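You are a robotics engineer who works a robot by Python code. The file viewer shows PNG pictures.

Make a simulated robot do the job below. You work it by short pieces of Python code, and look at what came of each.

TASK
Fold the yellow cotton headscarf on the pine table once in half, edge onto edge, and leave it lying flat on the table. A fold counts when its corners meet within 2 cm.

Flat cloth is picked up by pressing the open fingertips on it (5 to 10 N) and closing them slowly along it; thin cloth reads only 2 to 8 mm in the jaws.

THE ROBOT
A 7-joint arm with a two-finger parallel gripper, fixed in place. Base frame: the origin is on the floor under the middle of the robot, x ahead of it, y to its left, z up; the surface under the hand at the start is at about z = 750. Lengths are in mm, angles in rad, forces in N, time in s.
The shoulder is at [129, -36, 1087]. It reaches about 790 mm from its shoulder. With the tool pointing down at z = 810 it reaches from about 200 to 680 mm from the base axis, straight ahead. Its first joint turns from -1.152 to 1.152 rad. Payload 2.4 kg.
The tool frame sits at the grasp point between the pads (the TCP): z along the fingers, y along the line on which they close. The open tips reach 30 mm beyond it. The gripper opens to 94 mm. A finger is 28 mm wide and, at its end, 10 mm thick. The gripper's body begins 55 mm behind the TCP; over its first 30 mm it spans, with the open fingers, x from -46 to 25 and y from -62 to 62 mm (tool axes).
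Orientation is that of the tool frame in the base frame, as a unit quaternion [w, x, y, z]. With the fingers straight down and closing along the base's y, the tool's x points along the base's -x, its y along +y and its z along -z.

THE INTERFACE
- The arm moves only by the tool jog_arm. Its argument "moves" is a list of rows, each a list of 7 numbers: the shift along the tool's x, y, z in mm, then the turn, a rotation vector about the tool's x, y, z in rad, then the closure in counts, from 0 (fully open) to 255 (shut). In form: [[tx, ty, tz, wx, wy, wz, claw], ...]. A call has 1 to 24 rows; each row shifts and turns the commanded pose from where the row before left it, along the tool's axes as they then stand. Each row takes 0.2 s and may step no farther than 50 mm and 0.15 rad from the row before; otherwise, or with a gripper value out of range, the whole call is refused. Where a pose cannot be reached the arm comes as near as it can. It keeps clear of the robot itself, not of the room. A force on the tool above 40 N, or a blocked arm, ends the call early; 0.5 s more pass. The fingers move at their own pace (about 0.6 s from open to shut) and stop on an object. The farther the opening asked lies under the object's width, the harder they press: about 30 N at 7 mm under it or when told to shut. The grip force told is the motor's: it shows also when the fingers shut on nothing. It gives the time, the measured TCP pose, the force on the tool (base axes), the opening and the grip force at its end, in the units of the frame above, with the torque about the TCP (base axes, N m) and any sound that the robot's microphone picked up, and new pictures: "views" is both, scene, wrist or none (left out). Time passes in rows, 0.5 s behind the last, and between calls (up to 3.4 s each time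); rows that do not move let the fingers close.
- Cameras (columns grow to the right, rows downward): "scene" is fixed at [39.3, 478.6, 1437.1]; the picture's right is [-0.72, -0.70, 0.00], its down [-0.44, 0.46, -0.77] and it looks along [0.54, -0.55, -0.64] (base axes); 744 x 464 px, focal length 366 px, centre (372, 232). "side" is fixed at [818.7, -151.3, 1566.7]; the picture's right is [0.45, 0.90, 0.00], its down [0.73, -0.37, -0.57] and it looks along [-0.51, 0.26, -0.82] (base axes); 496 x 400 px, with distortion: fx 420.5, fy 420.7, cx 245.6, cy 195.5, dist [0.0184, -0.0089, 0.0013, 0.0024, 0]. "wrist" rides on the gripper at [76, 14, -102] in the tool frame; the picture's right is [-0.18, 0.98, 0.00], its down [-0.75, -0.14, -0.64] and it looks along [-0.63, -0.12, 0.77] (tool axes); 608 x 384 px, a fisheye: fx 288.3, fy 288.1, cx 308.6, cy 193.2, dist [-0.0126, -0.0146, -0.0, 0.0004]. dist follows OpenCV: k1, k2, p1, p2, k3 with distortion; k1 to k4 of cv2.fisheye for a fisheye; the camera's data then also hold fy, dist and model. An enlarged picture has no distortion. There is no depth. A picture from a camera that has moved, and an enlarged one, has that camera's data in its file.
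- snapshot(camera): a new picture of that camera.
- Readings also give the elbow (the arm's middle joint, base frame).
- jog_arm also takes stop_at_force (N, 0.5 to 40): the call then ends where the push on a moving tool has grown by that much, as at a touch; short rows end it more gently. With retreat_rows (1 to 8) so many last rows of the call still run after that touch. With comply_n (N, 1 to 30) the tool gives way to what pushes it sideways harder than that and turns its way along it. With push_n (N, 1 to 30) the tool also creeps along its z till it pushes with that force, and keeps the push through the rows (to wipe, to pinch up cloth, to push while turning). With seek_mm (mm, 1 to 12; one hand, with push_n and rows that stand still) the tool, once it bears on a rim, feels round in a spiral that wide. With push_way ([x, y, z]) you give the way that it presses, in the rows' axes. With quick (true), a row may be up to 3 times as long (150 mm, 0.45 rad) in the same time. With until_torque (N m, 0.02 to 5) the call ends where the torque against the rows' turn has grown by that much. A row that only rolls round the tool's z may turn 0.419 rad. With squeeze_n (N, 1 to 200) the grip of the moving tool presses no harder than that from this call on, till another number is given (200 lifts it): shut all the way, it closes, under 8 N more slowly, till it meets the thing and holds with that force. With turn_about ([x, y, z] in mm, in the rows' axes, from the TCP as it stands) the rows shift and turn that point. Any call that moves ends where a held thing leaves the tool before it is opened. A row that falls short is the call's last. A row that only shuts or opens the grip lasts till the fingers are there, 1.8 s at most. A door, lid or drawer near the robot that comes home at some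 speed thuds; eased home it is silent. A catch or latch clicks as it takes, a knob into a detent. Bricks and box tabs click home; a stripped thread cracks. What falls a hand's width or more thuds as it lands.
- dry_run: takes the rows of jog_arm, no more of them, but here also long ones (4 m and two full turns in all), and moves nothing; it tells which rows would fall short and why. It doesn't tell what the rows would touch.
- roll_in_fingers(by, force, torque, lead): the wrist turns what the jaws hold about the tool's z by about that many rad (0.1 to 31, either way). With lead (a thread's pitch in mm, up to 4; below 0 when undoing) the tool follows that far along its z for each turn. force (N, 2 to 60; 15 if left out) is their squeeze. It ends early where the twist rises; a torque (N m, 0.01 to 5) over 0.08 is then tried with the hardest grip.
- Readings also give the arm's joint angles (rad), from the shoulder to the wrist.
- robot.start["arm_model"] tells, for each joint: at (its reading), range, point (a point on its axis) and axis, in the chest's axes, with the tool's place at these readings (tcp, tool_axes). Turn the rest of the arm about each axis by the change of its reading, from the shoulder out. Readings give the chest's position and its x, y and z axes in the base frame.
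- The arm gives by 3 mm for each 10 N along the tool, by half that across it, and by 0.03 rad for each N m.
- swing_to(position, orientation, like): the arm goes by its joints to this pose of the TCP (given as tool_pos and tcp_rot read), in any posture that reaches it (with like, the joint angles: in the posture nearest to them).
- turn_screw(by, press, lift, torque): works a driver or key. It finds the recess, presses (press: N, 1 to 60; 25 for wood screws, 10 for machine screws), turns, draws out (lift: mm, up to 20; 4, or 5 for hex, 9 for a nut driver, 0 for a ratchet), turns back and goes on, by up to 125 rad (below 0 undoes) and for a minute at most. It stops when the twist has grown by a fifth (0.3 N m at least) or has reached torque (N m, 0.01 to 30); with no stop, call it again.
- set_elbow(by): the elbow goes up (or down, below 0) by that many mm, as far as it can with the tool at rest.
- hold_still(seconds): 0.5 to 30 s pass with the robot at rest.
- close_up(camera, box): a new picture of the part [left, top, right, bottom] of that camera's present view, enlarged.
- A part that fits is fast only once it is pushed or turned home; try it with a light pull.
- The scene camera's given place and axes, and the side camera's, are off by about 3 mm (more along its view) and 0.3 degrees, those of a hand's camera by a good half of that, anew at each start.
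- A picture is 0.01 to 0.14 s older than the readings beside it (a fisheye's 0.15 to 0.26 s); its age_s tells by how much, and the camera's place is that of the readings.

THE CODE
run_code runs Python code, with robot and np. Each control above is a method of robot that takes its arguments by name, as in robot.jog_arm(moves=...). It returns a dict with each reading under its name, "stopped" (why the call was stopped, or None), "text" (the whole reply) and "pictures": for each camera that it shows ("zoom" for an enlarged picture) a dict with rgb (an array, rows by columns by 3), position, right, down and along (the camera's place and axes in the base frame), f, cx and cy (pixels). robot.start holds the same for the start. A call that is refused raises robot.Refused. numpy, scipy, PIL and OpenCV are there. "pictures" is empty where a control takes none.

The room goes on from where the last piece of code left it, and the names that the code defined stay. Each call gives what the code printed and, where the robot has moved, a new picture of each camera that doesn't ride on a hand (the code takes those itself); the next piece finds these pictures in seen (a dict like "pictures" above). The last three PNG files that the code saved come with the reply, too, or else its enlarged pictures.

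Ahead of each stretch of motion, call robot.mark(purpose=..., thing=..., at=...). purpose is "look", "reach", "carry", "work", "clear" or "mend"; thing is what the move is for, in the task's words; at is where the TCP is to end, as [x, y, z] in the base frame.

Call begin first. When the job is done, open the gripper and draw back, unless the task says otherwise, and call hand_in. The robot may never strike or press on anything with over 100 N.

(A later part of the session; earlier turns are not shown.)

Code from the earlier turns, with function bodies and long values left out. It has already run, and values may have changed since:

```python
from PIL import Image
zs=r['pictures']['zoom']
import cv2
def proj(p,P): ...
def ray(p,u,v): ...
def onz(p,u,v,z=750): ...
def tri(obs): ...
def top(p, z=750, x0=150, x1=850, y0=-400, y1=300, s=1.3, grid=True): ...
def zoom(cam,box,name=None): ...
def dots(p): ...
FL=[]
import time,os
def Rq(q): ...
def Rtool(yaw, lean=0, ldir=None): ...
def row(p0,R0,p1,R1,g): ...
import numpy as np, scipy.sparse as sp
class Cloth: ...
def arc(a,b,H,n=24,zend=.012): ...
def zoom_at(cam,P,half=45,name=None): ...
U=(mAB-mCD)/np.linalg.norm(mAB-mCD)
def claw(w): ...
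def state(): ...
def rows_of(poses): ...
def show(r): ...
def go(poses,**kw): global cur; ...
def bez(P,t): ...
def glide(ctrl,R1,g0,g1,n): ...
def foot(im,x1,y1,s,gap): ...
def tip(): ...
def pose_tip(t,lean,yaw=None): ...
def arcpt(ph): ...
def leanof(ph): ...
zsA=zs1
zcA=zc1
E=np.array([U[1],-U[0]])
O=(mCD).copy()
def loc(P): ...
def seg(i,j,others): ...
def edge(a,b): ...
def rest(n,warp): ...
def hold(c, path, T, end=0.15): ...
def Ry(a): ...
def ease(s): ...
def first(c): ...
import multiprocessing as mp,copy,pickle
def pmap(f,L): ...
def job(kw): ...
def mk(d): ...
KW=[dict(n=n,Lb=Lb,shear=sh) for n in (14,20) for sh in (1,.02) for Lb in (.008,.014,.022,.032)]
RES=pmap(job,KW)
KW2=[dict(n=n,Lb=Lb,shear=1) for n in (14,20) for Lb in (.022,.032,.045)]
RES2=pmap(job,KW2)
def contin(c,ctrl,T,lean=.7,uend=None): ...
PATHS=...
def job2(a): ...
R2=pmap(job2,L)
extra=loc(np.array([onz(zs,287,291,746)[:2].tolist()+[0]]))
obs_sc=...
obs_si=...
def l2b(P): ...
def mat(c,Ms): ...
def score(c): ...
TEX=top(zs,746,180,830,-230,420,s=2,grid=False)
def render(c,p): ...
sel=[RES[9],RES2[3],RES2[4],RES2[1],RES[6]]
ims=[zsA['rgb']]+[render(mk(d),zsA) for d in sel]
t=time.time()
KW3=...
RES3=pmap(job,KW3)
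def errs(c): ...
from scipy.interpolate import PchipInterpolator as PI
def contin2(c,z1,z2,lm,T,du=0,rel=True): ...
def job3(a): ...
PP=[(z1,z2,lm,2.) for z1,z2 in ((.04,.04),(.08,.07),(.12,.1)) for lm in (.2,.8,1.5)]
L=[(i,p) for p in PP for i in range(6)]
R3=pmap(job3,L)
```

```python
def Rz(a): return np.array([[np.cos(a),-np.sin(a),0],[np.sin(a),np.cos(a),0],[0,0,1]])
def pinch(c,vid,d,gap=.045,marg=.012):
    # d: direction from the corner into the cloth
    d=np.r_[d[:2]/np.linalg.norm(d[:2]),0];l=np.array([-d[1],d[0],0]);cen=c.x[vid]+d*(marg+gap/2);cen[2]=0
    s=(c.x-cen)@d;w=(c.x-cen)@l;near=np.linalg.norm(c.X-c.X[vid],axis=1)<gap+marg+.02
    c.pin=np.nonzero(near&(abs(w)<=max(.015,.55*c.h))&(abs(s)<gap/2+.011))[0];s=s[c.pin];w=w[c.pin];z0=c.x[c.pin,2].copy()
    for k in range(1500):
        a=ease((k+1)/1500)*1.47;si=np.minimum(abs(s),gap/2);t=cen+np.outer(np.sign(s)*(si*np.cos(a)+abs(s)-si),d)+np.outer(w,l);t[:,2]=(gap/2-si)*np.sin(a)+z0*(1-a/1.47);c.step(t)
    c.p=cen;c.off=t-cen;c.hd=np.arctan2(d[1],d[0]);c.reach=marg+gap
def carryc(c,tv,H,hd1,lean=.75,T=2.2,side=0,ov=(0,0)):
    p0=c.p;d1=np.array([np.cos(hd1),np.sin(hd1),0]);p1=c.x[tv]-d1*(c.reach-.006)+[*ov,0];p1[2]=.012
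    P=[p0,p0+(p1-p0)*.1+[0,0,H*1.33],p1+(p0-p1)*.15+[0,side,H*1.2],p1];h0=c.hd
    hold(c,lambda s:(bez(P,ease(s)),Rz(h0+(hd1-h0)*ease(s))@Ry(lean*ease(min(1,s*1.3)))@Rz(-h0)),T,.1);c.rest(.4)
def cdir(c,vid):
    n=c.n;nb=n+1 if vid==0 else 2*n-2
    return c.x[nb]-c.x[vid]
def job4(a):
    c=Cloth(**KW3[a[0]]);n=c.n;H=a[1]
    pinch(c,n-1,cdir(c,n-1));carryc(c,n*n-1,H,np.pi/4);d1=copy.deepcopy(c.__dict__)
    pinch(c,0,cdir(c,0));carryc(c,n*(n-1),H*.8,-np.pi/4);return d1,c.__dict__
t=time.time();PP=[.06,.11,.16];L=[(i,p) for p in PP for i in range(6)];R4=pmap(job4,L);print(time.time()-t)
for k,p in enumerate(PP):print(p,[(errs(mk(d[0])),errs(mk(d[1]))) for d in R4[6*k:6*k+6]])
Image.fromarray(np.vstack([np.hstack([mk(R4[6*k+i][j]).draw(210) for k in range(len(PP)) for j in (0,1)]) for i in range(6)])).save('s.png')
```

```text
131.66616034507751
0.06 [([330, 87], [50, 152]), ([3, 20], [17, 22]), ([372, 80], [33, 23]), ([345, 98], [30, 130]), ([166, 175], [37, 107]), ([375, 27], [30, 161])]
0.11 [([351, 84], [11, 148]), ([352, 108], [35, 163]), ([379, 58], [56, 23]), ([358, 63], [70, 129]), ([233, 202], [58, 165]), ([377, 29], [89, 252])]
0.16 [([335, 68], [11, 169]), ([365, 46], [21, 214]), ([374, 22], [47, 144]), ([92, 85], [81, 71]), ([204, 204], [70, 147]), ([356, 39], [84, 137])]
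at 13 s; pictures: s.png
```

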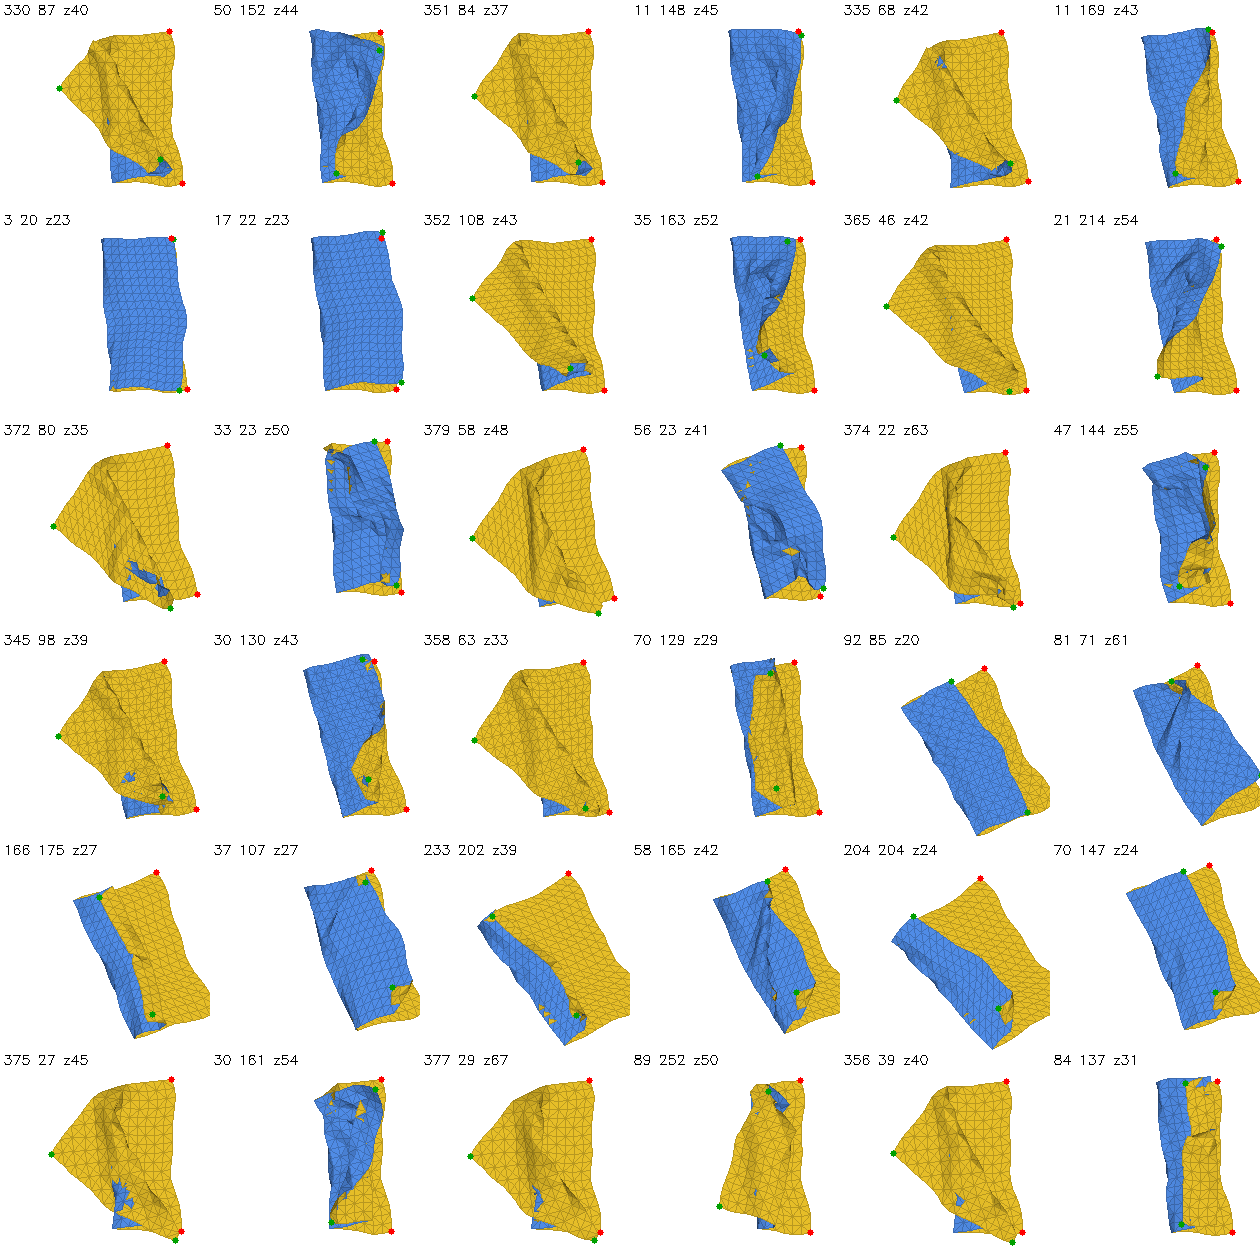

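```python
def clear(l): return max(.012,.058*np.sin(l)-.085*np.cos(l)+.012,.06-.228*np.cos(l))
def contin3(c,q,rel=True):
    p0=c.p.copy();l0=c.lean;ue=c.x[-c.n:,0][[0,-1]].mean()-.046
    ks=[0,.25,.5,.75,1];fz=PI(ks,[p0[2],*q['z']]);fl=PI(ks,[l0,*q['l']]);fu=PI(ks,[0,*q['u']])
    def path(s):
        s=.5*s+.5*ease(s);l=float(fl(s));return np.array([p0[0]+(ue-p0[0])*float(fu(s)),p0[1],max(float(fz(s)),clear(l))]),Ry(l)
    hold(c,path,q['T'],.2);p1,_=path(1);l1=q['l'][-1];p2=np.array([ue,p0[1],.012])
    def path2(s):
        l=l1+(.75-l1)*ease(s);p=p1+(p2-p1)*ease(s);p[2]=max(p[2],clear(l));return p,Ry(l)
    hold(c,path2,.7,.1);e=errs(c)
    if rel:c.rest(.4)
    return e
def job5(a):
    c=mk(RES3[a[0]]);e=contin3(c,a[1]);return e,errs(c),c.draw(200)[:,70:]
lin=[.25,.5,.75,1]
QQ=[dict(z=[.06,.05,.05,.05],l=[1,1.4,1.4,1.4],u=lin,T=2),
dict(z=[.09,.09,.09,.09],l=[1,1.57,1.7,1.7],u=lin,T=2),
dict(z=[.12,.14,.14,.12],l=[1,1.7,1.95,1.85],u=lin,T=2),
dict(z=[.02,.015,.015,.015],l=[.9,.95,.95,.95],u=lin,T=2),
dict(z=[.03,.03,.07,.12],l=[1,1.1,1.5,1.8],u=lin,T=2),
dict(z=[.06,.07,.07,.07],l=[1.5,1.6,1.6,1.6],u=[0,.3,.65,1],T=2),
dict(z=[.09,.09,.08,.06],l=[1,1.57,1.57,1.5],u=[.1,.35,.7,1],T=.8),
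dict(z=[.04,.04,.06,.08],l=[1,1.2,1.5,1.6],u=[.3,.6,.95,1.3],T=2),
dict(z=[.14,.17,.14,.08],l=[1.2,1.9,1.9,1.6],u=[.05,.3,.65,1],T=2),
dict(z=[.03,.03,.03,.06],l=[1,1.1,1.1,1.5],u=[-.2,.1,.55,1],T=2.4)]
MS=[0,1,2,4,5]
t=time.time();L=[(i,q) for q in QQ for i in MS];R5=pmap(job5,L);print(time.time()-t)
for k,q in enumerate(QQ):print(k,[d[:2] for d in R5[5*k:5*k+5]])
Image.fromarray(np.vstack([np.hstack([R5[5*k+i][2] for k in range(len(QQ))]) for i in range(5)])).save('s.png')
```

```text
180.16973042488098
0 [([157, 135], [80, 139]), ([3, 95], [15, 16]), ([139, 144], [133, 132]), ([114, 236], [74, 233]), ([63, 94], [71, 92])]
1 [([65, 123], [68, 120]), ([22, 80], [16, 45]), ([77, 143], [77, 118]), ([141, 182], [137, 181]), ([68, 96], [58, 99])]
2 [([211, 93], [207, 85]), ([101, 80], [100, 74]), ([75, 136], [73, 102]), ([125, 177], [130, 180]), ([222, 33], [221, 17])]
3 [([72, 92], [70, 92]), ([4, 99], [14, 17]), ([78, 93], [79, 91]), ([165, 72], [167, 79]), ([51, 95], [20, 97])]
4 [([77, 62], [44, 59]), ([100, 51], [96, 48]), ([148, 78], [153, 33]), ([69, 168], [66, 167]), ([29, 73], [29, 73])]
5 [([265, 134], [267, 93]), ([6, 73], [16, 61]), ([163, 144], [140, 94]), ([139, 228], [127, 231]), ([41, 95], [20, 32])]
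6 [([69, 136], [68, 138]), ([20, 97], [17, 18]), ([200, 145], [206, 138]), ([114, 243], [74, 241]), ([53, 17], [18, 5])]
7 [([102, 64], [88, 68]), ([26, 54], [84, 48]), ([131, 69], [132, 56]), ([127, 78], [129, 64]), ([29, 39], [33, 42])]
8 [([256, 188], [252, 93]), ([259, 78], [255, 82]), ([244, 197], [244, 203]), ([144, 142], [140, 147]), ([88, 252], [86, 248])]
9 [([164, 136], [158, 96]), ([3, 95], [15, 16]), ([180, 91], [170, 93]), ([131, 231], [124, 234]), ([53, 155], [71, 134])]
at 13 s; pictures: s.png
```

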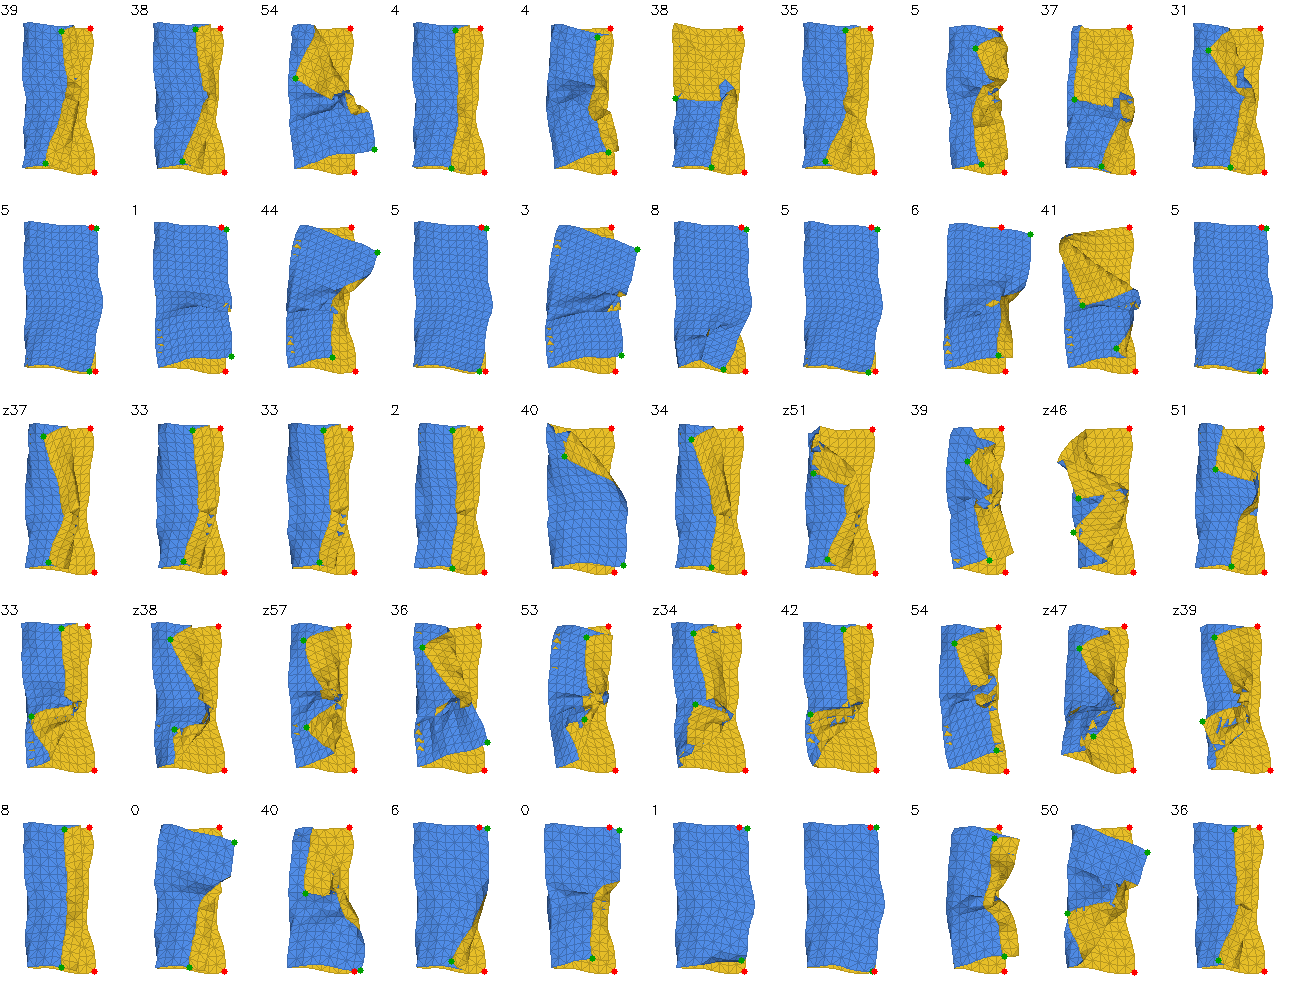

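```python
def LT(u,e,z): return np.r_[O+U*u+E*e,750+z]
t0=np.r_[loc(tip())[0],tip()[2]-750];print(t0)
ctrl=[t0,[130,1,70],[150,1,25],[235,1,25]]
n=12;ps=[]
for i in range(1,n+1):
    s=ease(i/n);q=bez(ctrl,s);ps.append((*pose_tip(LT(*q),.224+(.85-.224)*ease(min(1,i/n*1.1))),255))
rs=np.array(rows_of(ps));print(np.linalg.norm(rs[:,:3],axis=1).max(),np.linalg.norm(rs[:,3:6],axis=1).max())
d=robot.dry_run(moves=rows_of(ps+[(*pose_tip(LT(340,1,20),.85),255)]));print(d['text'])
if 'every row' in d['text']:
    robot.mark(purpose='work',thing='fold the yellow headscarf',at=[float(v) for v in ps[-1][0]])
    r=go(ps,views='wrist');Image.fromarray(r['pictures']['wrist']['rgb']).save('w.png')
    zs2=zoom('side',[140,160,420,400],'a.png');zc2=zoom('scene',[220,200,470,380],'b.png')
```

```text
[90.5         1.         84.32704361]
22.65599166075038 0.08981868572246833
every row is in reach
{'stopped': None, 'time': 16.1, 'tool_pos': [464.4, 141.6, 793.5], 'tcp_rot': [0.161, -0.358, 0.838, -0.38], 'ft_force': [-0.2, 1.4, -0.3], 'grip_width': 2.1, 'grip_force': 30.1, 'joint angles': [0.415, -1.319, 1.279, 1.609, -1.262, 0.901, 1.244]}
at 16 s; pictures: scene, side, w.png, a.png, b.png
```

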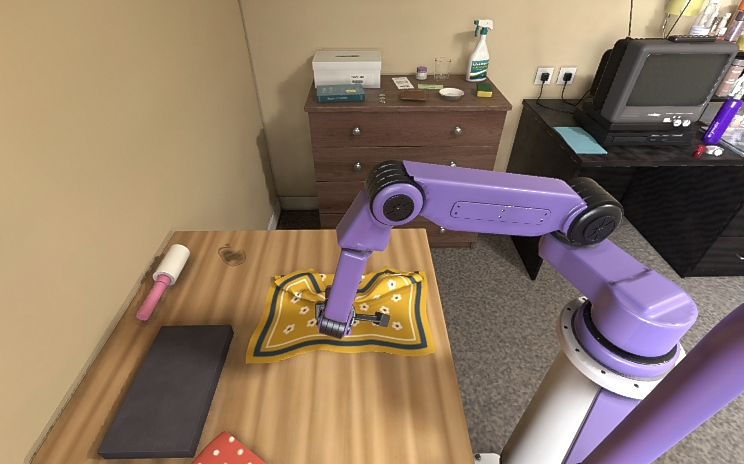

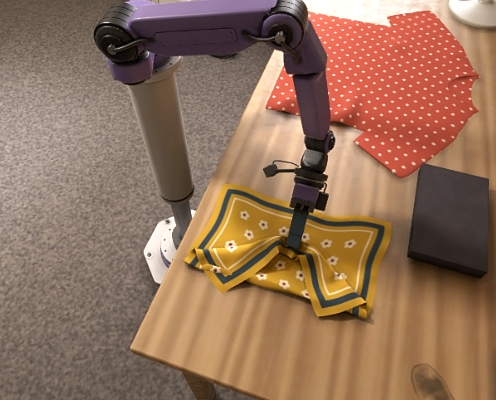

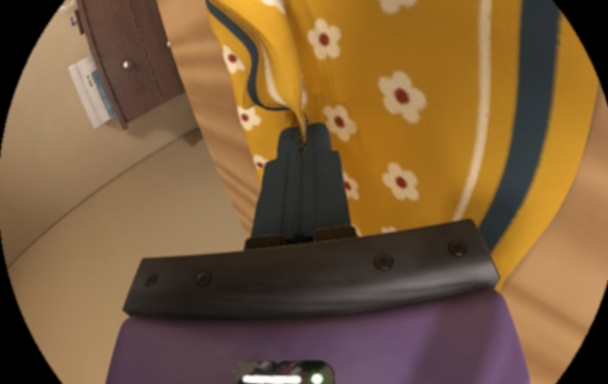

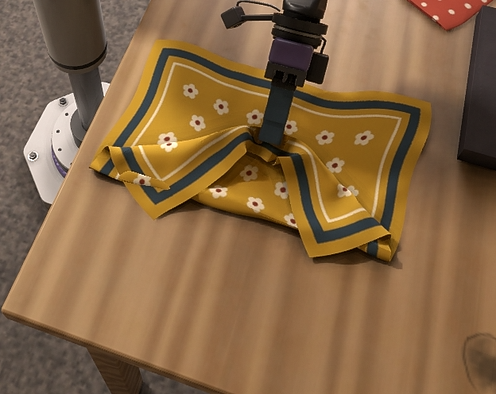

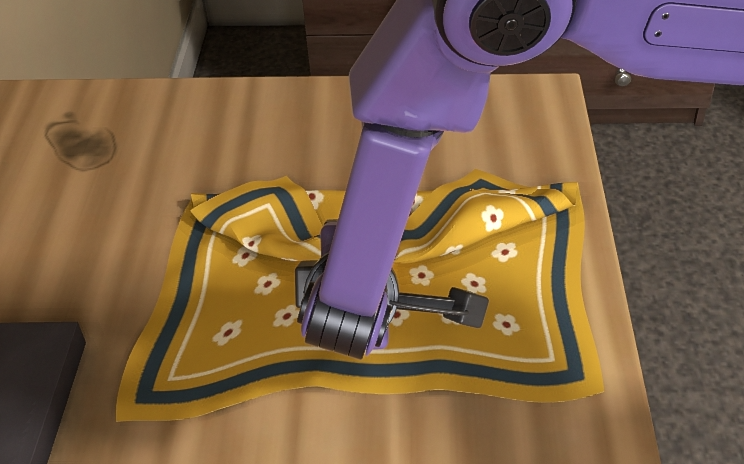

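```python
for k,a,b in (('C',(311,257),(288,176)),('D',(155,219),(476,170))):
    X,er=tri([(zs2,*a),(zc2,*b)]);print(k,loc(X),X[2]-746,er)
def topL(p,z=746,u0=-60,u1=460,e0=-280,e1=280,s=1.6):
    H=int((u1-u0)*s);W=int((e1-e0)*s);us=u1-(np.arange(H)+.5)/s;es=e0+(np.arange(W)+.5)/s
    Uu,Ee=np.meshgrid(us,es,indexing='ij');P=O+Uu.reshape(-1,1)*U+Ee.reshape(-1,1)*E
    uv=proj(p,np.c_[P,np.full(len(P),z)]).reshape(H,W,2).astype(np.float32);im=cv2.remap(p['rgb'],uv[...,0],uv[...,1],cv2.INTER_CUBIC);o=im.copy()
    st=50 if s<3 else 20
    for u in range(int(np.ceil(u0/st)*st),int(u1),st):
        r_=int((u1-u)*s);cv2.line(o,(0,r_),(W,r_),(255,255,255),1)
        for q in (o,im):cv2.putText(q,str(u),(2,r_-2),0,.4,(0,255,255),1)
    for e_ in range(int(np.ceil(e0/st)*st),int(e1),st):
        c_=int((e_-e0)*s);cv2.line(o,(c_,0),(c_,H),(255,255,255),1)
        for q in (o,im):cv2.putText(q,str(e_),(c_+2,12),0,.4,(0,255,255),1)
    return cv2.addWeighted(im,.75,o,.25,0)
Image.fromarray(topL(zs2,u0=20)).save('c.png')
a=zoom('side',[180,215,300,311],'a.png');b=zoom('side',[270,235,390,331],'b.png')
```

```text
C [[110.6  85.1]] 5.4960575322157865 [2.512451719225675, 2.5124517192258224]
D [[ 102.2 -108.7]] -0.9355996196118213 [1.711654458532654, 1.7116544585326405]
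at 16 s; pictures: c.png, a.png, b.png
```

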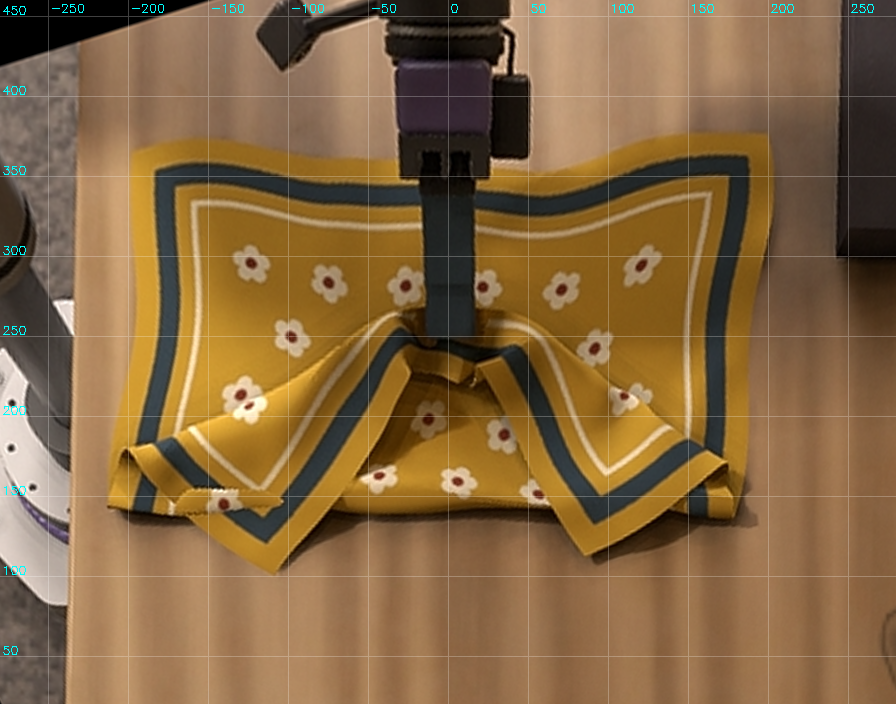

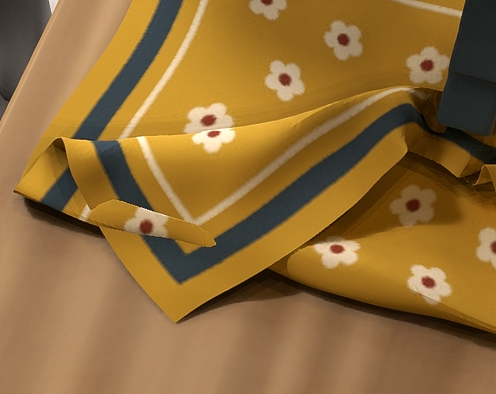

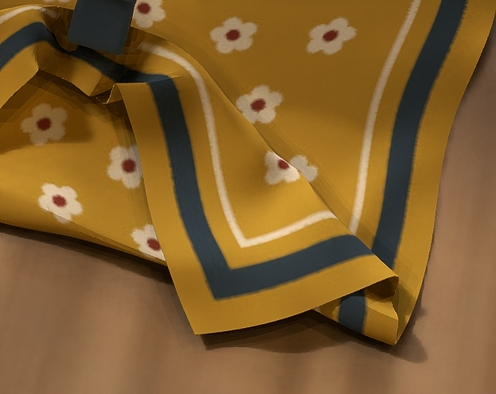

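```python
a=zoom('scene',[360,255,440,305],'a.png');b=zoom('scene',[260,255,340,305],'b.png');c_=zoom('wrist',[170,0,420,160],'c.png')
```

```text
at 16 s; pictures: a.png, b.png, c.png
```

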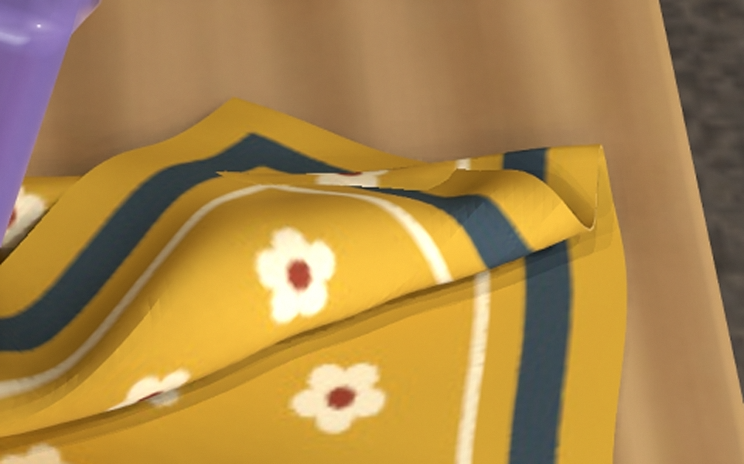

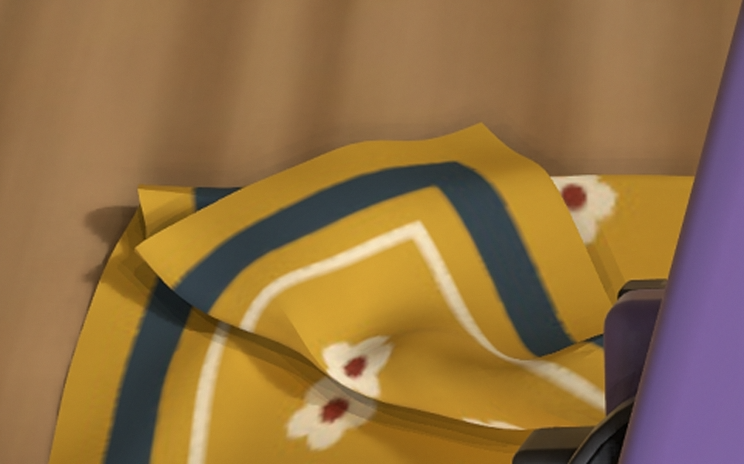

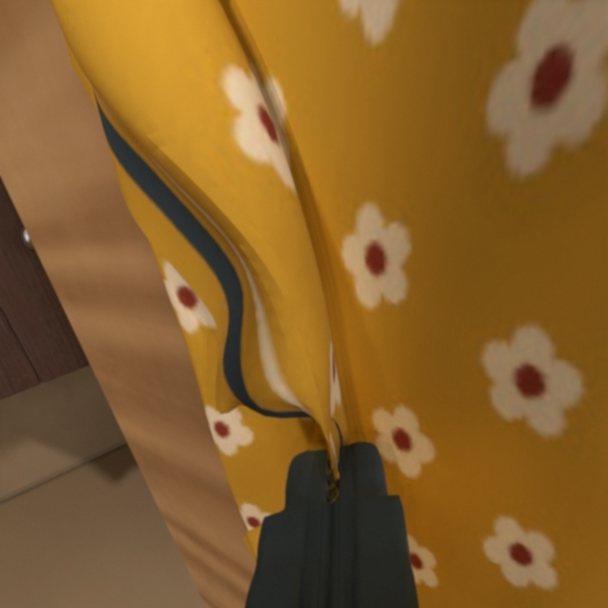

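```python
src=open('mycloth2.py').read()
src=src.replace("pat=0,damp=2.):","pat=0,damp=2.,dih=False):\n        s.dih=dih")
src=src.replace("s.Q=sp.csr_matrix(Q);","s.Q=sp.csr_matrix(Q);s.Hh=np.array([[a,b,*o] for (a,b),o in E.items() if len(o)==2]);s.kb=B*(np.linalg.norm(s.x[s.Hh[:,0]]-s.x[s.Hh[:,1]],axis=1)/h)**2;nh=len(s.Hh);s.Hs=sp.csr_matrix((np.ones(4*nh),(s.Hh.T.ravel(),np.arange(4*nh))),shape=(N,4*nh));s.fb=0;")
src=src.replace("-s.Q@(x+.002*v)","-(s.Q@(.002*v) if s.dih else s.Q@(x+.002*v))")
src=src.replace("        f[:,2]-=9.81\n","""        f[:,2]-=9.81
        if s.dih:
            if s.step_i%2==0:
                a,b,c,d=[x[s.Hh[:,k]] for k in range(4)];e=b-a;el=np.sqrt((e*e).sum(1));n1=crs(c-a,c-b);n2=crs(d-b,d-a);q1=(n1*n1).sum(1)+1e-14;q2=(n2*n2).sum(1)+1e-14
                th=np.arctan2((crs(n1,n2)*e).sum(1)/el,(n1*n2).sum(1));m1=n1/q1[:,None];m2=n2/q2[:,None];dt_=lambda p:((p*e).sum(1)/el)[:,None]
                k=(s.kb*th)[:,None]
                s.fb=s.Hs@np.vstack([k*(dt_(c-b)*m1+dt_(d-b)*m2),-k*(dt_(c-a)*m1+dt_(d-a)*m2),k*el[:,None]*m1,k*el[:,None]*m2])
            f+=s.fb
""")
src+='''
def crs(a,b): return np.stack([a[:,1]*b[:,2]-a[:,2]*b[:,1],a[:,2]*b[:,0]-a[:,0]*b[:,2],a[:,0]*b[:,1]-a[:,1]*b[:,0]],1)
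'''
open('mycloth3.py','w').write(src);exec(src)
c=Cloth(n=11,dih=True,selfc=False);c.x[:,2]=.02*np.sin(c.x[:,0]*30)+.1;c.step();print((c.fb[:,2]*(c.Q@c.x)[:,2]).sum()/((c.Q@c.x)[:,2]**2).sum())
def second(c):
    p0=c.p.copy();P=[p0+np.array(q)/1e3 for q in ([0,0,0],[40,0,-14],[60,0,-59],[145,0,-59])]
    hold(c,lambda s:(bez(P,ease(s)),Ry(.224+(.85-.224)*ease(min(1,s*1.1)))),2.4,.2);c.p=P[-1];c.lean=.85
def job6(kw):
    c=Cloth(**kw);first(c);n=c.n;e1=(c.x[[n-1,0],:2]*1e3-[[10.5,108],[7,-119]]);s1=score(c)[0];second(c)
    e2=c.x[[n-1,0],:2]*1e3-[[110.6,85],[102,-109]]
    return c.__dict__,float(s1),np.linalg.norm(e1,axis=1).round(),np.linalg.norm(e2,axis=1).round()
t=time.time()
KW6=[dict(n=n,Lb=Lb,dih=dh,pat=pat,mu=.6,muc=.6) for n,pat in ((12,1),(13,0),(14,2),(16,1)) for dh in (False,True) for Lb in (.009,.014,.02)]
R6=pmap(job6,KW6);print(time.time()-t)
for kw,d in zip(KW6,R6):print(kw,d[1:])
Image.fromarray(np.vstack([np.hstack([mk(R6[6*i+k][0]).draw(220)[:,30:] for k in range(6)]) for i in range(4)])).save('s.png')
```

```text
-0.825791746708709
113.33992266654968
{'n': 12, 'Lb': 0.009, 'dih': False, 'pat': 1, 'mu': 0.6, 'muc': 0.6} (9.7, array([169.,  47.]), array([ 97., 155.]))
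{'n': 12, 'Lb': 0.014, 'dih': False, 'pat': 1, 'mu': 0.6, 'muc': 0.6} (9.8, array([120.,  51.]), array([104., 147.]))
{'n': 12, 'Lb': 0.02, 'dih': False, 'pat': 1, 'mu': 0.6, 'muc': 0.6} (11.2, array([110.,  45.]), array([ 56., 110.]))
{'n': 12, 'Lb': 0.009, 'dih': True, 'pat': 1, 'mu': 0.6, 'muc': 0.6} (10.0, array([161.,  49.]), array([134., 151.]))
{'n': 12, 'Lb': 0.014, 'dih': True, 'pat': 1, 'mu': 0.6, 'muc': 0.6} (10.8, array([166.,  45.]), array([122., 155.]))
{'n': 12, 'Lb': 0.02, 'dih': True, 'pat': 1, 'mu': 0.6, 'muc': 0.6} (11.1, array([99., 42.]), array([134., 155.]))
{'n': 13, 'Lb': 0.009, 'dih': False, 'pat': 0, 'mu': 0.6, 'muc': 0.6} (8.7, array([ 71., 120.]), array([136., 147.]))
{'n': 13, 'Lb': 0.014, 'dih': False, 'pat': 0, 'mu': 0.6, 'muc': 0.6} (3.5, array([36., 57.]), array([ 63., 151.]))
{'n': 13, 'Lb': 0.02, 'dih': False, 'pat': 0, 'mu': 0.6, 'muc': 0.6} (4.0, array([60., 54.]), array([116., 152.]))
{'n': 13, 'Lb': 0.009, 'dih': True, 'pat': 0, 'mu': 0.6, 'muc': 0.6} (8.6, array([ 72., 120.]), array([137., 206.]))
{'n': 13, 'Lb': 0.014, 'dih': True, 'pat': 0, 'mu': 0.6, 'muc': 0.6} (8.6, array([ 66., 117.]), array([135., 152.]))
{'n': 13, 'Lb': 0.02, 'dih': True, 'pat': 0, 'mu': 0.6, 'muc': 0.6} (4.0, array([53., 53.]), array([136., 150.]))
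{'n': 14, 'Lb': 0.009, 'dih': False, 'pat': 2, 'mu': 0.6, 'muc': 0.6} (5.1, array([43., 40.]), array([146.,  89.]))
{'n': 14, 'Lb': 0.014, 'dih': False, 'pat': 2, 'mu': 0.6, 'muc': 0.6} (4.9, array([23., 30.]), array([156.,  61.]))
{'n': 14, 'Lb': 0.02, 'dih': False, 'pat': 2, 'mu': 0.6, 'muc': 0.6} (4.1, array([25., 20.]), array([158.,  43.]))
{'n': 14, 'Lb': 0.009, 'dih': True, 'pat': 2, 'mu': 0.6, 'muc': 0.6} (4.2, array([19., 36.]), array([59., 89.]))
{'n': 14, 'Lb': 0.014, 'dih': True, 'pat': 2, 'mu': 0.6, 'muc': 0.6} (3.7, array([23., 22.]), array([151.,  74.]))
{'n': 14, 'Lb': 0.02, 'dih': True, 'pat': 2, 'mu': 0.6, 'muc': 0.6} (4.2, array([25., 20.]), array([189.,  30.]))
{'n': 16, 'Lb': 0.009, 'dih': False, 'pat': 1, 'mu': 0.6, 'muc': 0.6} (8.6, array([ 1., 28.]), array([ 42., 103.]))
{'n': 16, 'Lb': 0.014, 'dih': False, 'pat': 1, 'mu': 0.6, 'muc': 0.6} (8.6, array([ 9., 28.]), array([55., 65.]))
{'n': 16, 'Lb': 0.02, 'dih': False, 'pat': 1, 'mu': 0.6, 'muc': 0.6} (4.0, array([18., 30.]), array([ 40., 182.]))
{'n': 16, 'Lb': 0.009, 'dih': True, 'pat': 1, 'mu': 0.6, 'muc': 0.6} (5.7, array([ 7., 27.]), array([75., 88.]))
{'n': 16, 'Lb': 0.014, 'dih': True, 'pat': 1, 'mu': 0.6, 'muc': 0.6} (8.2, array([ 6., 28.]), array([ 40., 106.]))
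{'n': 16, 'Lb': 0.02, 'dih': True, 'pat': 1, 'mu': 0.6, 'muc': 0.6} (3.9, array([26., 30.]), array([176., 183.]))
at 16 s; pictures: s.png
```

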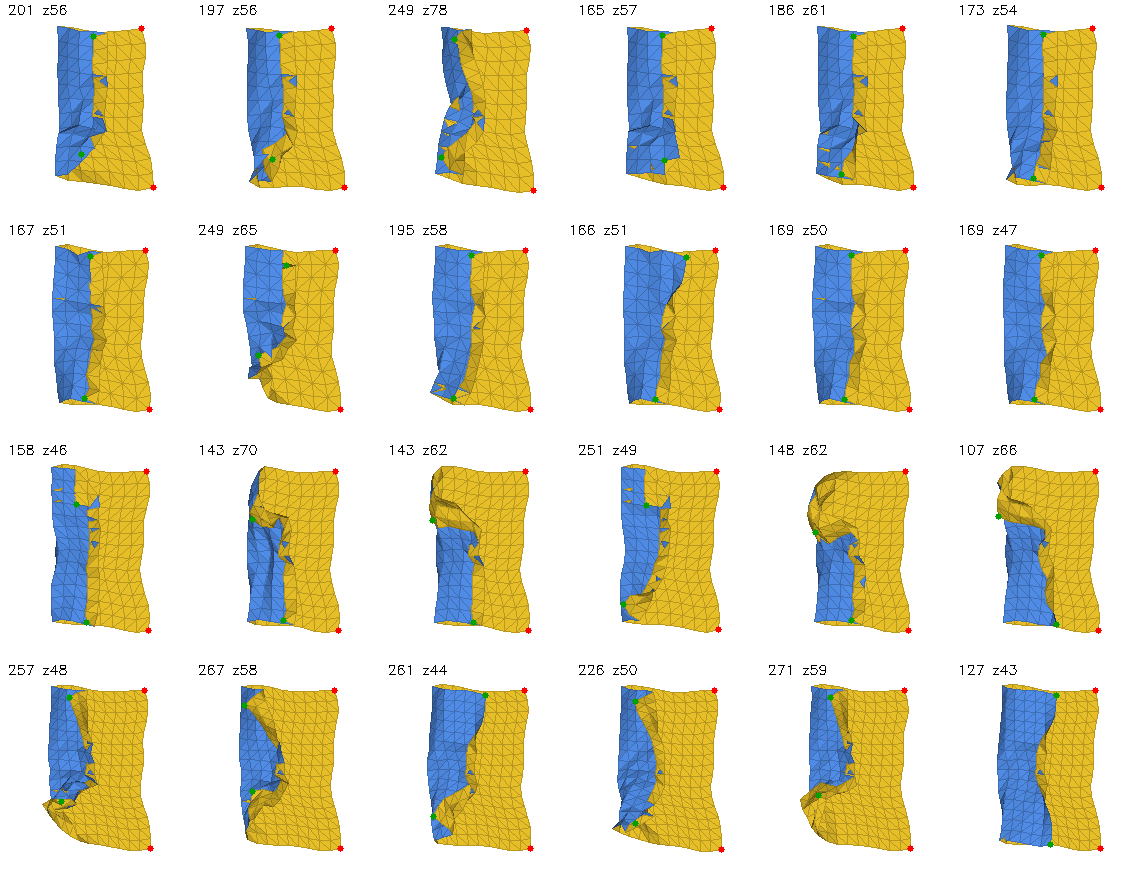

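```python
t=time.time()
KW7=[dict(n=n,Lb=Lb,dih=False,pat=pat,mu=.7,muc=muc,ks=ks,shear=sh) for n,pat in ((14,0),(18,0)) for ks,sh in ((400,.12),(100,1),(30,1)) for muc in (.5,1.2) for Lb in (.01,.016,.022)]
R7=pmap(job6,KW7);print(time.time()-t)
for kw,d in zip(KW7,R7):print([kw[k] for k in ('n','ks','shear','muc','Lb')],d[1:])
Image.fromarray(np.vstack([np.hstack([mk(R7[6*i+k][0]).draw(200)[:,30:] for k in range(6)]) for i in range(6)])).save('s.png')
```

```text
170.60761785507202
[14, 400, 0.12, 0.5, 0.01] (4.5, array([16., 16.]), array([118.,  69.]))
[14, 400, 0.12, 0.5, 0.016] (4.3, array([21., 11.]), array([48., 44.]))
[14, 400, 0.12, 0.5, 0.022] (4.3, array([25.,  5.]), array([57., 26.]))
[14, 400, 0.12, 1.2, 0.01] (4.5, array([16., 16.]), array([105.,  37.]))
[14, 400, 0.12, 1.2, 0.016] (4.3, array([21., 11.]), array([47., 43.]))
[14, 400, 0.12, 1.2, 0.022] (4.3, array([25.,  5.]), array([55., 58.]))
[14, 100, 1, 0.5, 0.01] (6.9, array([20.,  6.]), array([ 69., 142.]))
[14, 100, 1, 0.5, 0.016] (7.2, array([19.,  4.]), array([ 17., 169.]))
[14, 100, 1, 0.5, 0.022] (6.0, array([24.,  4.]), array([62., 45.]))
[14, 100, 1, 1.2, 0.01] (6.9, array([20.,  6.]), array([ 67., 138.]))
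[14, 100, 1, 1.2, 0.016] (7.2, array([19.,  4.]), array([ 11., 173.]))
[14, 100, 1, 1.2, 0.022] (6.0, array([24.,  4.]), array([54., 46.]))
[14, 30, 1, 0.5, 0.01] (16.3, array([33., 13.]), array([100.,  51.]))
[14, 30, 1, 0.5, 0.016] (15.8, array([27., 26.]), array([ 24., 143.]))
[14, 30, 1, 0.5, 0.022] (15.3, array([30., 16.]), array([51., 57.]))
[14, 30, 1, 1.2, 0.01] (16.3, array([33., 13.]), array([113.,  52.]))
[14, 30, 1, 1.2, 0.016] (15.8, array([27., 26.]), array([ 23., 120.]))
[14, 30, 1, 1.2, 0.022] (15.3, array([30., 16.]), array([44., 40.]))
[18, 400, 0.12, 0.5, 0.01] (7.9, array([14., 13.]), array([66., 27.]))
[18, 400, 0.12, 0.5, 0.016] (7.3, array([11.,  9.]), array([ 28., 126.]))
[18, 400, 0.12, 0.5, 0.022] (7.3, array([19., 13.]), array([ 81., 129.]))
[18, 400, 0.12, 1.2, 0.01] (7.9, array([14., 13.]), array([61., 27.]))
[18, 400, 0.12, 1.2, 0.016] (7.3, array([11.,  9.]), array([24., 48.]))
[18, 400, 0.12, 1.2, 0.022] (7.3, array([19., 13.]), array([71., 75.]))
[18, 100, 1, 0.5, 0.01] (13.5, array([14., 12.]), array([62., 20.]))
[18, 100, 1, 0.5, 0.016] (10.7, array([24.,  6.]), array([ 35., 122.]))
[18, 100, 1, 0.5, 0.022] (10.0, array([21., 11.]), array([ 62., 128.]))
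[18, 100, 1, 1.2, 0.01] (13.4, array([15., 12.]), array([57., 20.]))
[18, 100, 1, 1.2, 0.016] (10.7, array([24.,  6.]), array([26., 60.]))
[18, 100, 1, 1.2, 0.022] (10.0, array([21., 11.]), array([ 55., 120.]))
[18, 30, 1, 0.5, 0.01] (18.2, array([33., 17.]), array([66., 42.]))
[18, 30, 1, 0.5, 0.016] (16.7, array([37., 18.]), array([60., 90.]))
[18, 30, 1, 0.5, 0.022] (15.9, array([37., 24.]), array([ 38., 114.]))
[18, 30, 1, 1.2, 0.01] (18.2, array([33., 17.]), array([49., 42.]))
[18, 30, 1, 1.2, 0.016] (16.7, array([37., 18.]), array([96., 44.]))
[18, 30, 1, 1.2, 0.022] (15.9, array([37., 24.]), array([30., 73.]))
at 16 s; pictures: s.png
```

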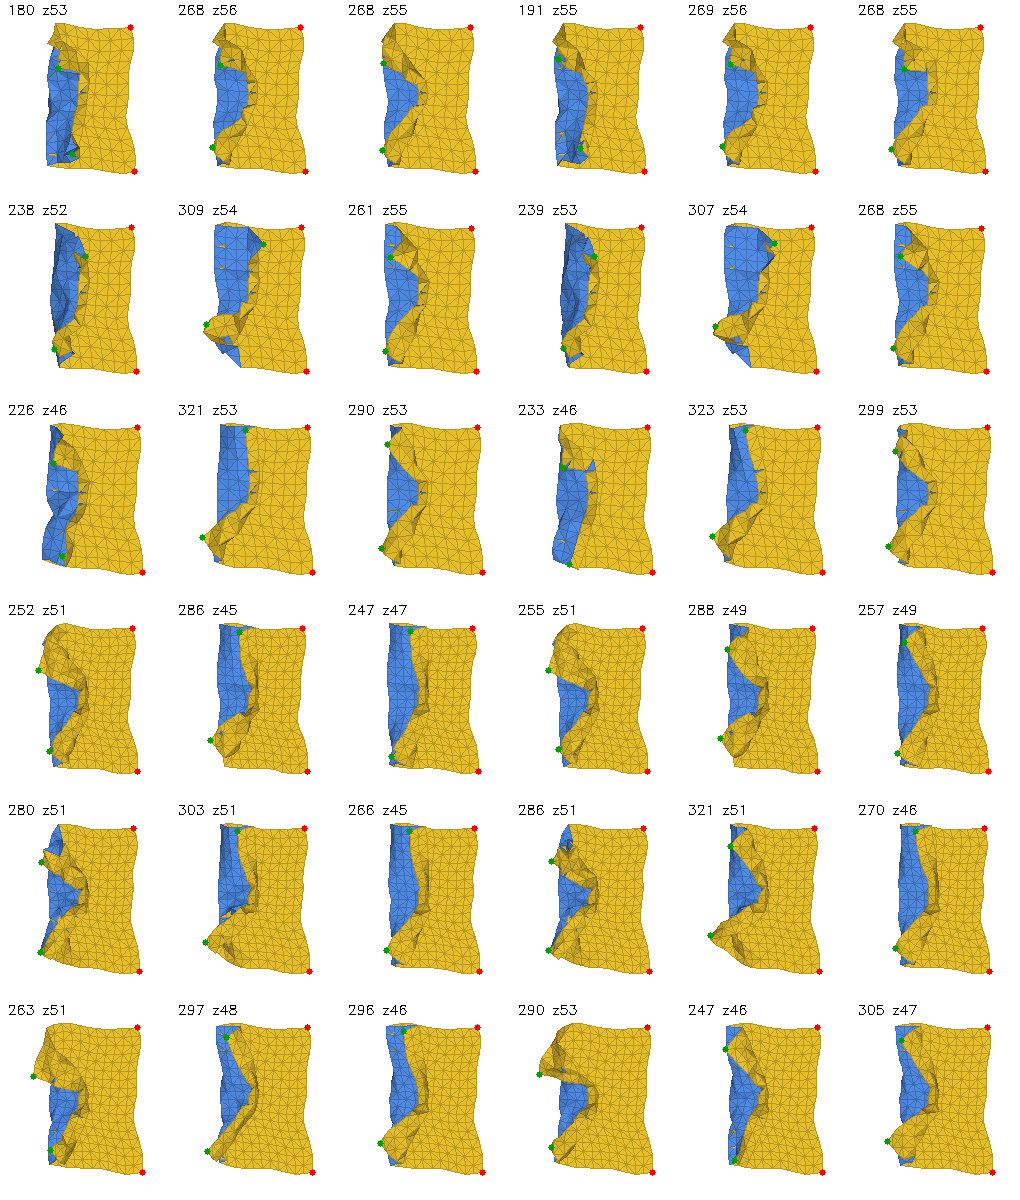

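```python
def assim(c,targets,T=.6):
    # pull given vertices softly to measured places while the pinch stays
    tg=c.x[c.pin].copy();ids=list(targets);x0=c.x[ids].copy();x1=np.array([targets[i] for i in ids])/1e3;N=int(T/c.dt)
    for k in range(N+500):
        s=ease(min(1,k/N));w=x0+(x1-x0)*s;w[:,2]+=.015*np.sin(np.pi*s);c.v[ids]+=c.dt*(8000*(w-c.x[ids])-80*c.v[ids]);c.step(tg)
    for k in range(700):c.step(tg)
def second_a(c):
    n=c.n;p0=c.p.copy();P=[p0+np.array(q)/1e3 for q in ([0,0,0],[40,0,-14],[60,0,-59],[145,0,-59])];ids=[n-1,0];x0=c.x[ids].copy();x1=np.array([[.110,.085],[.102,-.109]])
    N=int(2./c.dt)
    for k in range(N+800):
        s=min(1,k/N)
        if k%10==0 and k<=N:
            s2=min(1,(k+10)/N);tg1=bez(P,ease(s2))+c.off@Ry(.224+(.85-.224)*ease(min(1,s2*1.1))).T;tg0=c.x[c.pin].copy()
        if k<N+200:
            w=x0[:,:2]+(x1-x0[:,:2])*ease(s)**1.5;c.v[ids,:2]+=c.dt*np.clip(3000*(w-c.x[ids,:2])-30*c.v[ids,:2],-80,80)
        c.step(tg0+(tg1-tg0)*((k%10+1)/10 if k<N else 1))
    c.p=P[-1];c.lean=.85
def job8(kw):
    c=Cloth(**kw);first(c);second_a(c);return c.__dict__
KW8=[dict(n=14,Lb=.02,pat=0,mu=.7,muc=.8,ks=400,shear=.12),dict(n=14,Lb=.018,pat=1,mu=.5,muc=.5,ks=150,shear=.3),dict(n=18,Lb=.016,pat=0,mu=.7,muc=.8,ks=400,shear=.12),
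dict(n=16,Lb=.017,pat=2,mu=.9,muc=.6,ks=150,shear=.4),dict(n=20,Lb=.02,pat=0,mu=.6,muc=.6,ks=400,shear=.5),dict(n=14,Lb=.015,pat=0,mu=.6,muc=.6,ks=300,shear=.12,dih=True)]
t=time.time();R8=pmap(job8,KW8)
def back(c,ctrl,l1,T=2.):
    p0=c.p.copy();l0=c.lean;P=[p0]+[np.array([u,p0[1],z]) for u,z in ctrl]
    hold(c,lambda s:(bez(P,ease(s)),Ry(l0+(l1-l0)*ease(s))),T,.1);c.p=P[-1];c.lean=l1;c.rest(.4)
BB=[([(.17,.025),(.13,.02)],.4),([(.12,.03),(.07,.015)],.2),([(.14,.025),(.12,.09),(.03,.1),(.005,.002)],0),([(.1,.03),(.03,.03),(.005,.002)],0),([(.14,.025),(.08,.09),(.05,.05),(.05,.002)],0)]
def job9(a):
    c=mk(R8[a[0]]);back(c,*a[1]);return c.__dict__
R9=pmap(job9,[(i,b) for i in range(6) for b in BB]);print(time.time()-t)
Image.fromarray(np.vstack([np.hstack([mk(R8[i]).draw(200)]+[mk(R9[5*i+k]).draw(200) for k in range(5)]) for i in range(6)])).save('s.png')
```

```text
78.5873007774353
at 16 s; pictures: s.png
```

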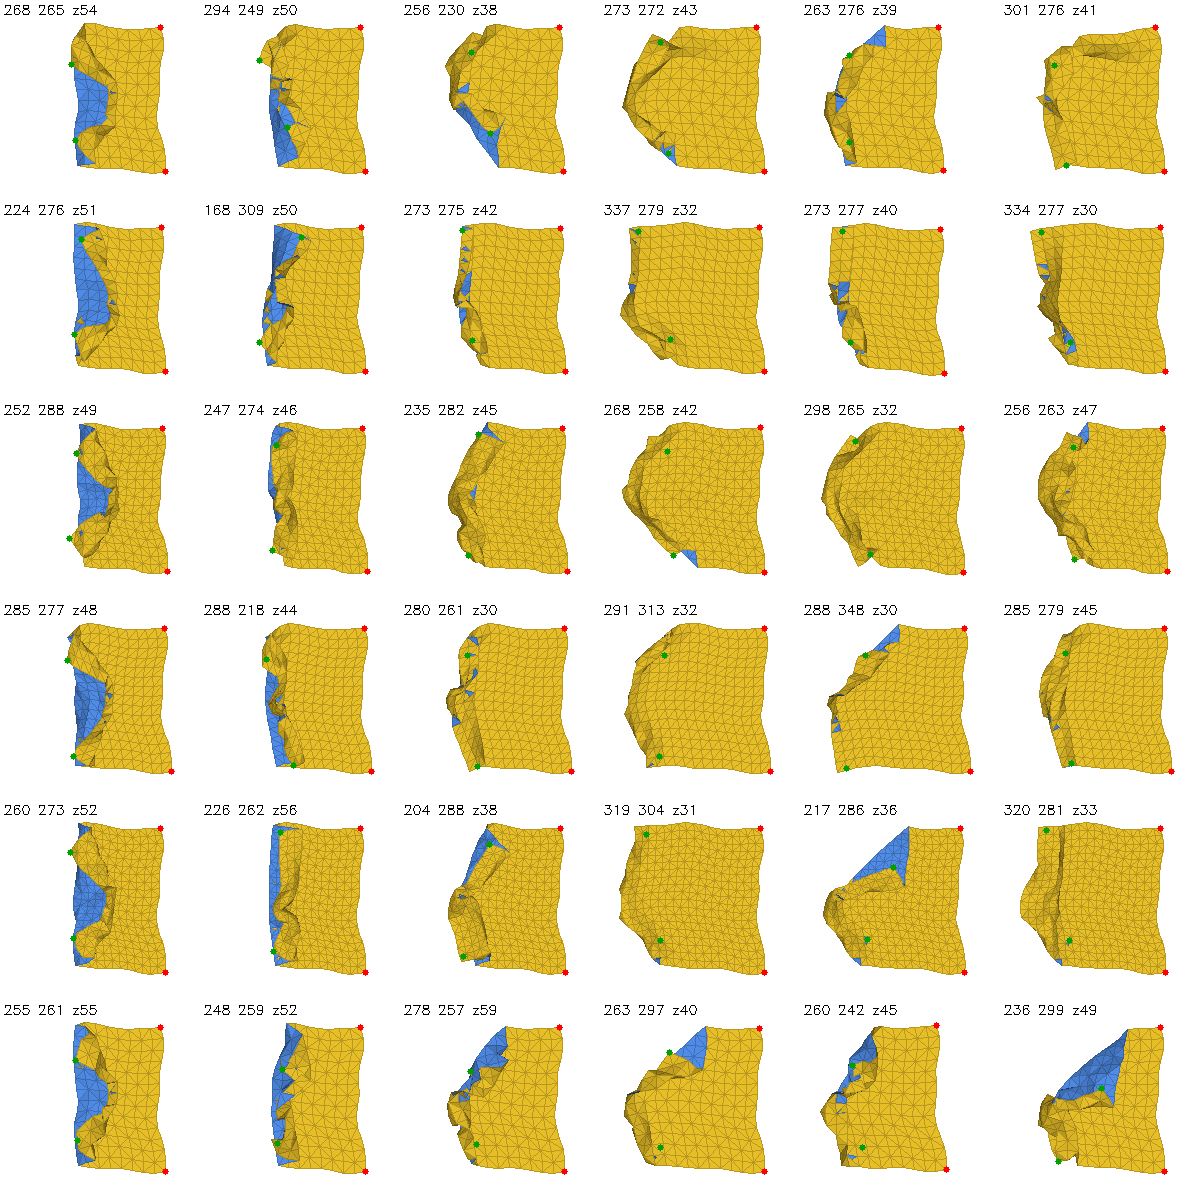

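```python
def grabc(c,vid):
    n=c.n;nb=[1,n] if vid==0 else [n-2,2*n-1]
    # tip and the two neighbours, squeezed into a narrow pleat
    c.pin=[vid]+nb;x0=c.x[c.pin].copy();m=x0[1:].mean(0);d=m-x0[0];c.hd=np.arctan2(d[1],d[0]);c.p=m.copy();c.p[2]=0;c.off=x0-c.p
def movec(c,tv,H,hd1,pitch=1.5,T=2.2,side=0,ov=(0,0),a=.1,b=.15,rel=True):
    p0=c.p;d1=np.array([np.cos(hd1),np.sin(hd1),0]);p1=c.x[tv]-d1*.012+[*ov,0];p1[2]=.012
    P=[p0,p0+(p1-p0)*a+[0,0,H*1.33],p1+(p0-p1)*b+[0,side,H*1.2],p1];h0=c.hd
    hold(c,lambda s:(bez(P,ease(s)),Rz(h0+(hd1-h0)*ease(s))@Ry(pitch*ease(min(1,s*1.3)))@Rz(-h0)),T,.1)
    if rel:c.rest(.4)
def job10(a):
    c=mk(R8[a[0]]);n=c.n;H=a[1];c.rest(.4);o=[c.draw(180)]
    grabc(c,0);movec(c,n*(n-1),H,-.78);o.append(c.draw(180));e=errs(c),(c.x[n-1]*1e3).round().tolist()
    grabc(c,n-1);movec(c,n*n-1,H,.78);o.append(c.draw(180));return e,errs(c),np.hstack([i[:,40:] for i in o])
t=time.time();PP=[.04,.08,.13];R10=pmap(job10,[(i,p) for i in range(6) for p in PP]);print(time.time()-t)
for i in range(6):print([R10[3*i+k][:2] for k in range(3)])
Image.fromarray(np.vstack([np.hstack([R10[3*i+k][2] for k in range(3)]) for i in range(6)])).save('s.png')
```

```text
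157.2073097229004
[(([34, 166], [268.0, 79.0, 8.0]), [2, 14]), (([12, 168], [271.0, 74.0, 8.0]), [29, 10]), (([15, 159], [276.0, 81.0, 11.0]), [51, 8])]
[(([39, 248], [198.0, 30.0, 27.0]), [16, 25]), (([33, 248], [197.0, 29.0, 28.0]), [12, 30]), (([29, 248], [200.0, 24.0, 21.0]), [21, 19])]
[(([4, 230], [200.0, 68.0, 14.0]), [3, 10]), (([8, 193], [237.0, 80.0, 8.0]), [8, 9]), (([6, 190], [209.0, 139.0, 15.0]), [40, 32])]
[(([174, 10], [398.0, 189.0, 4.0]), [128, 18]), (([175, 34], [425.0, 177.0, 0.0]), [188, 15]), (([132, 53], [351.0, 177.0, 4.0]), [114, 20])]
[(([9, 170], [276.0, 69.0, 8.0]), [21, 2]), (([11, 151], [297.0, 76.0, 8.0]), [27, 78]), (([9, 161], [285.0, 73.0, 8.0]), [28, 7])]
[(([5, 142], [288.0, 94.0, 8.0]), [18, 27]), (([5, 159], [272.0, 87.0, 8.0]), [23, 10]), (([6, 141], [289.0, 94.0, 8.0]), [35, 24])]
at 16 s; pictures: s.png
```

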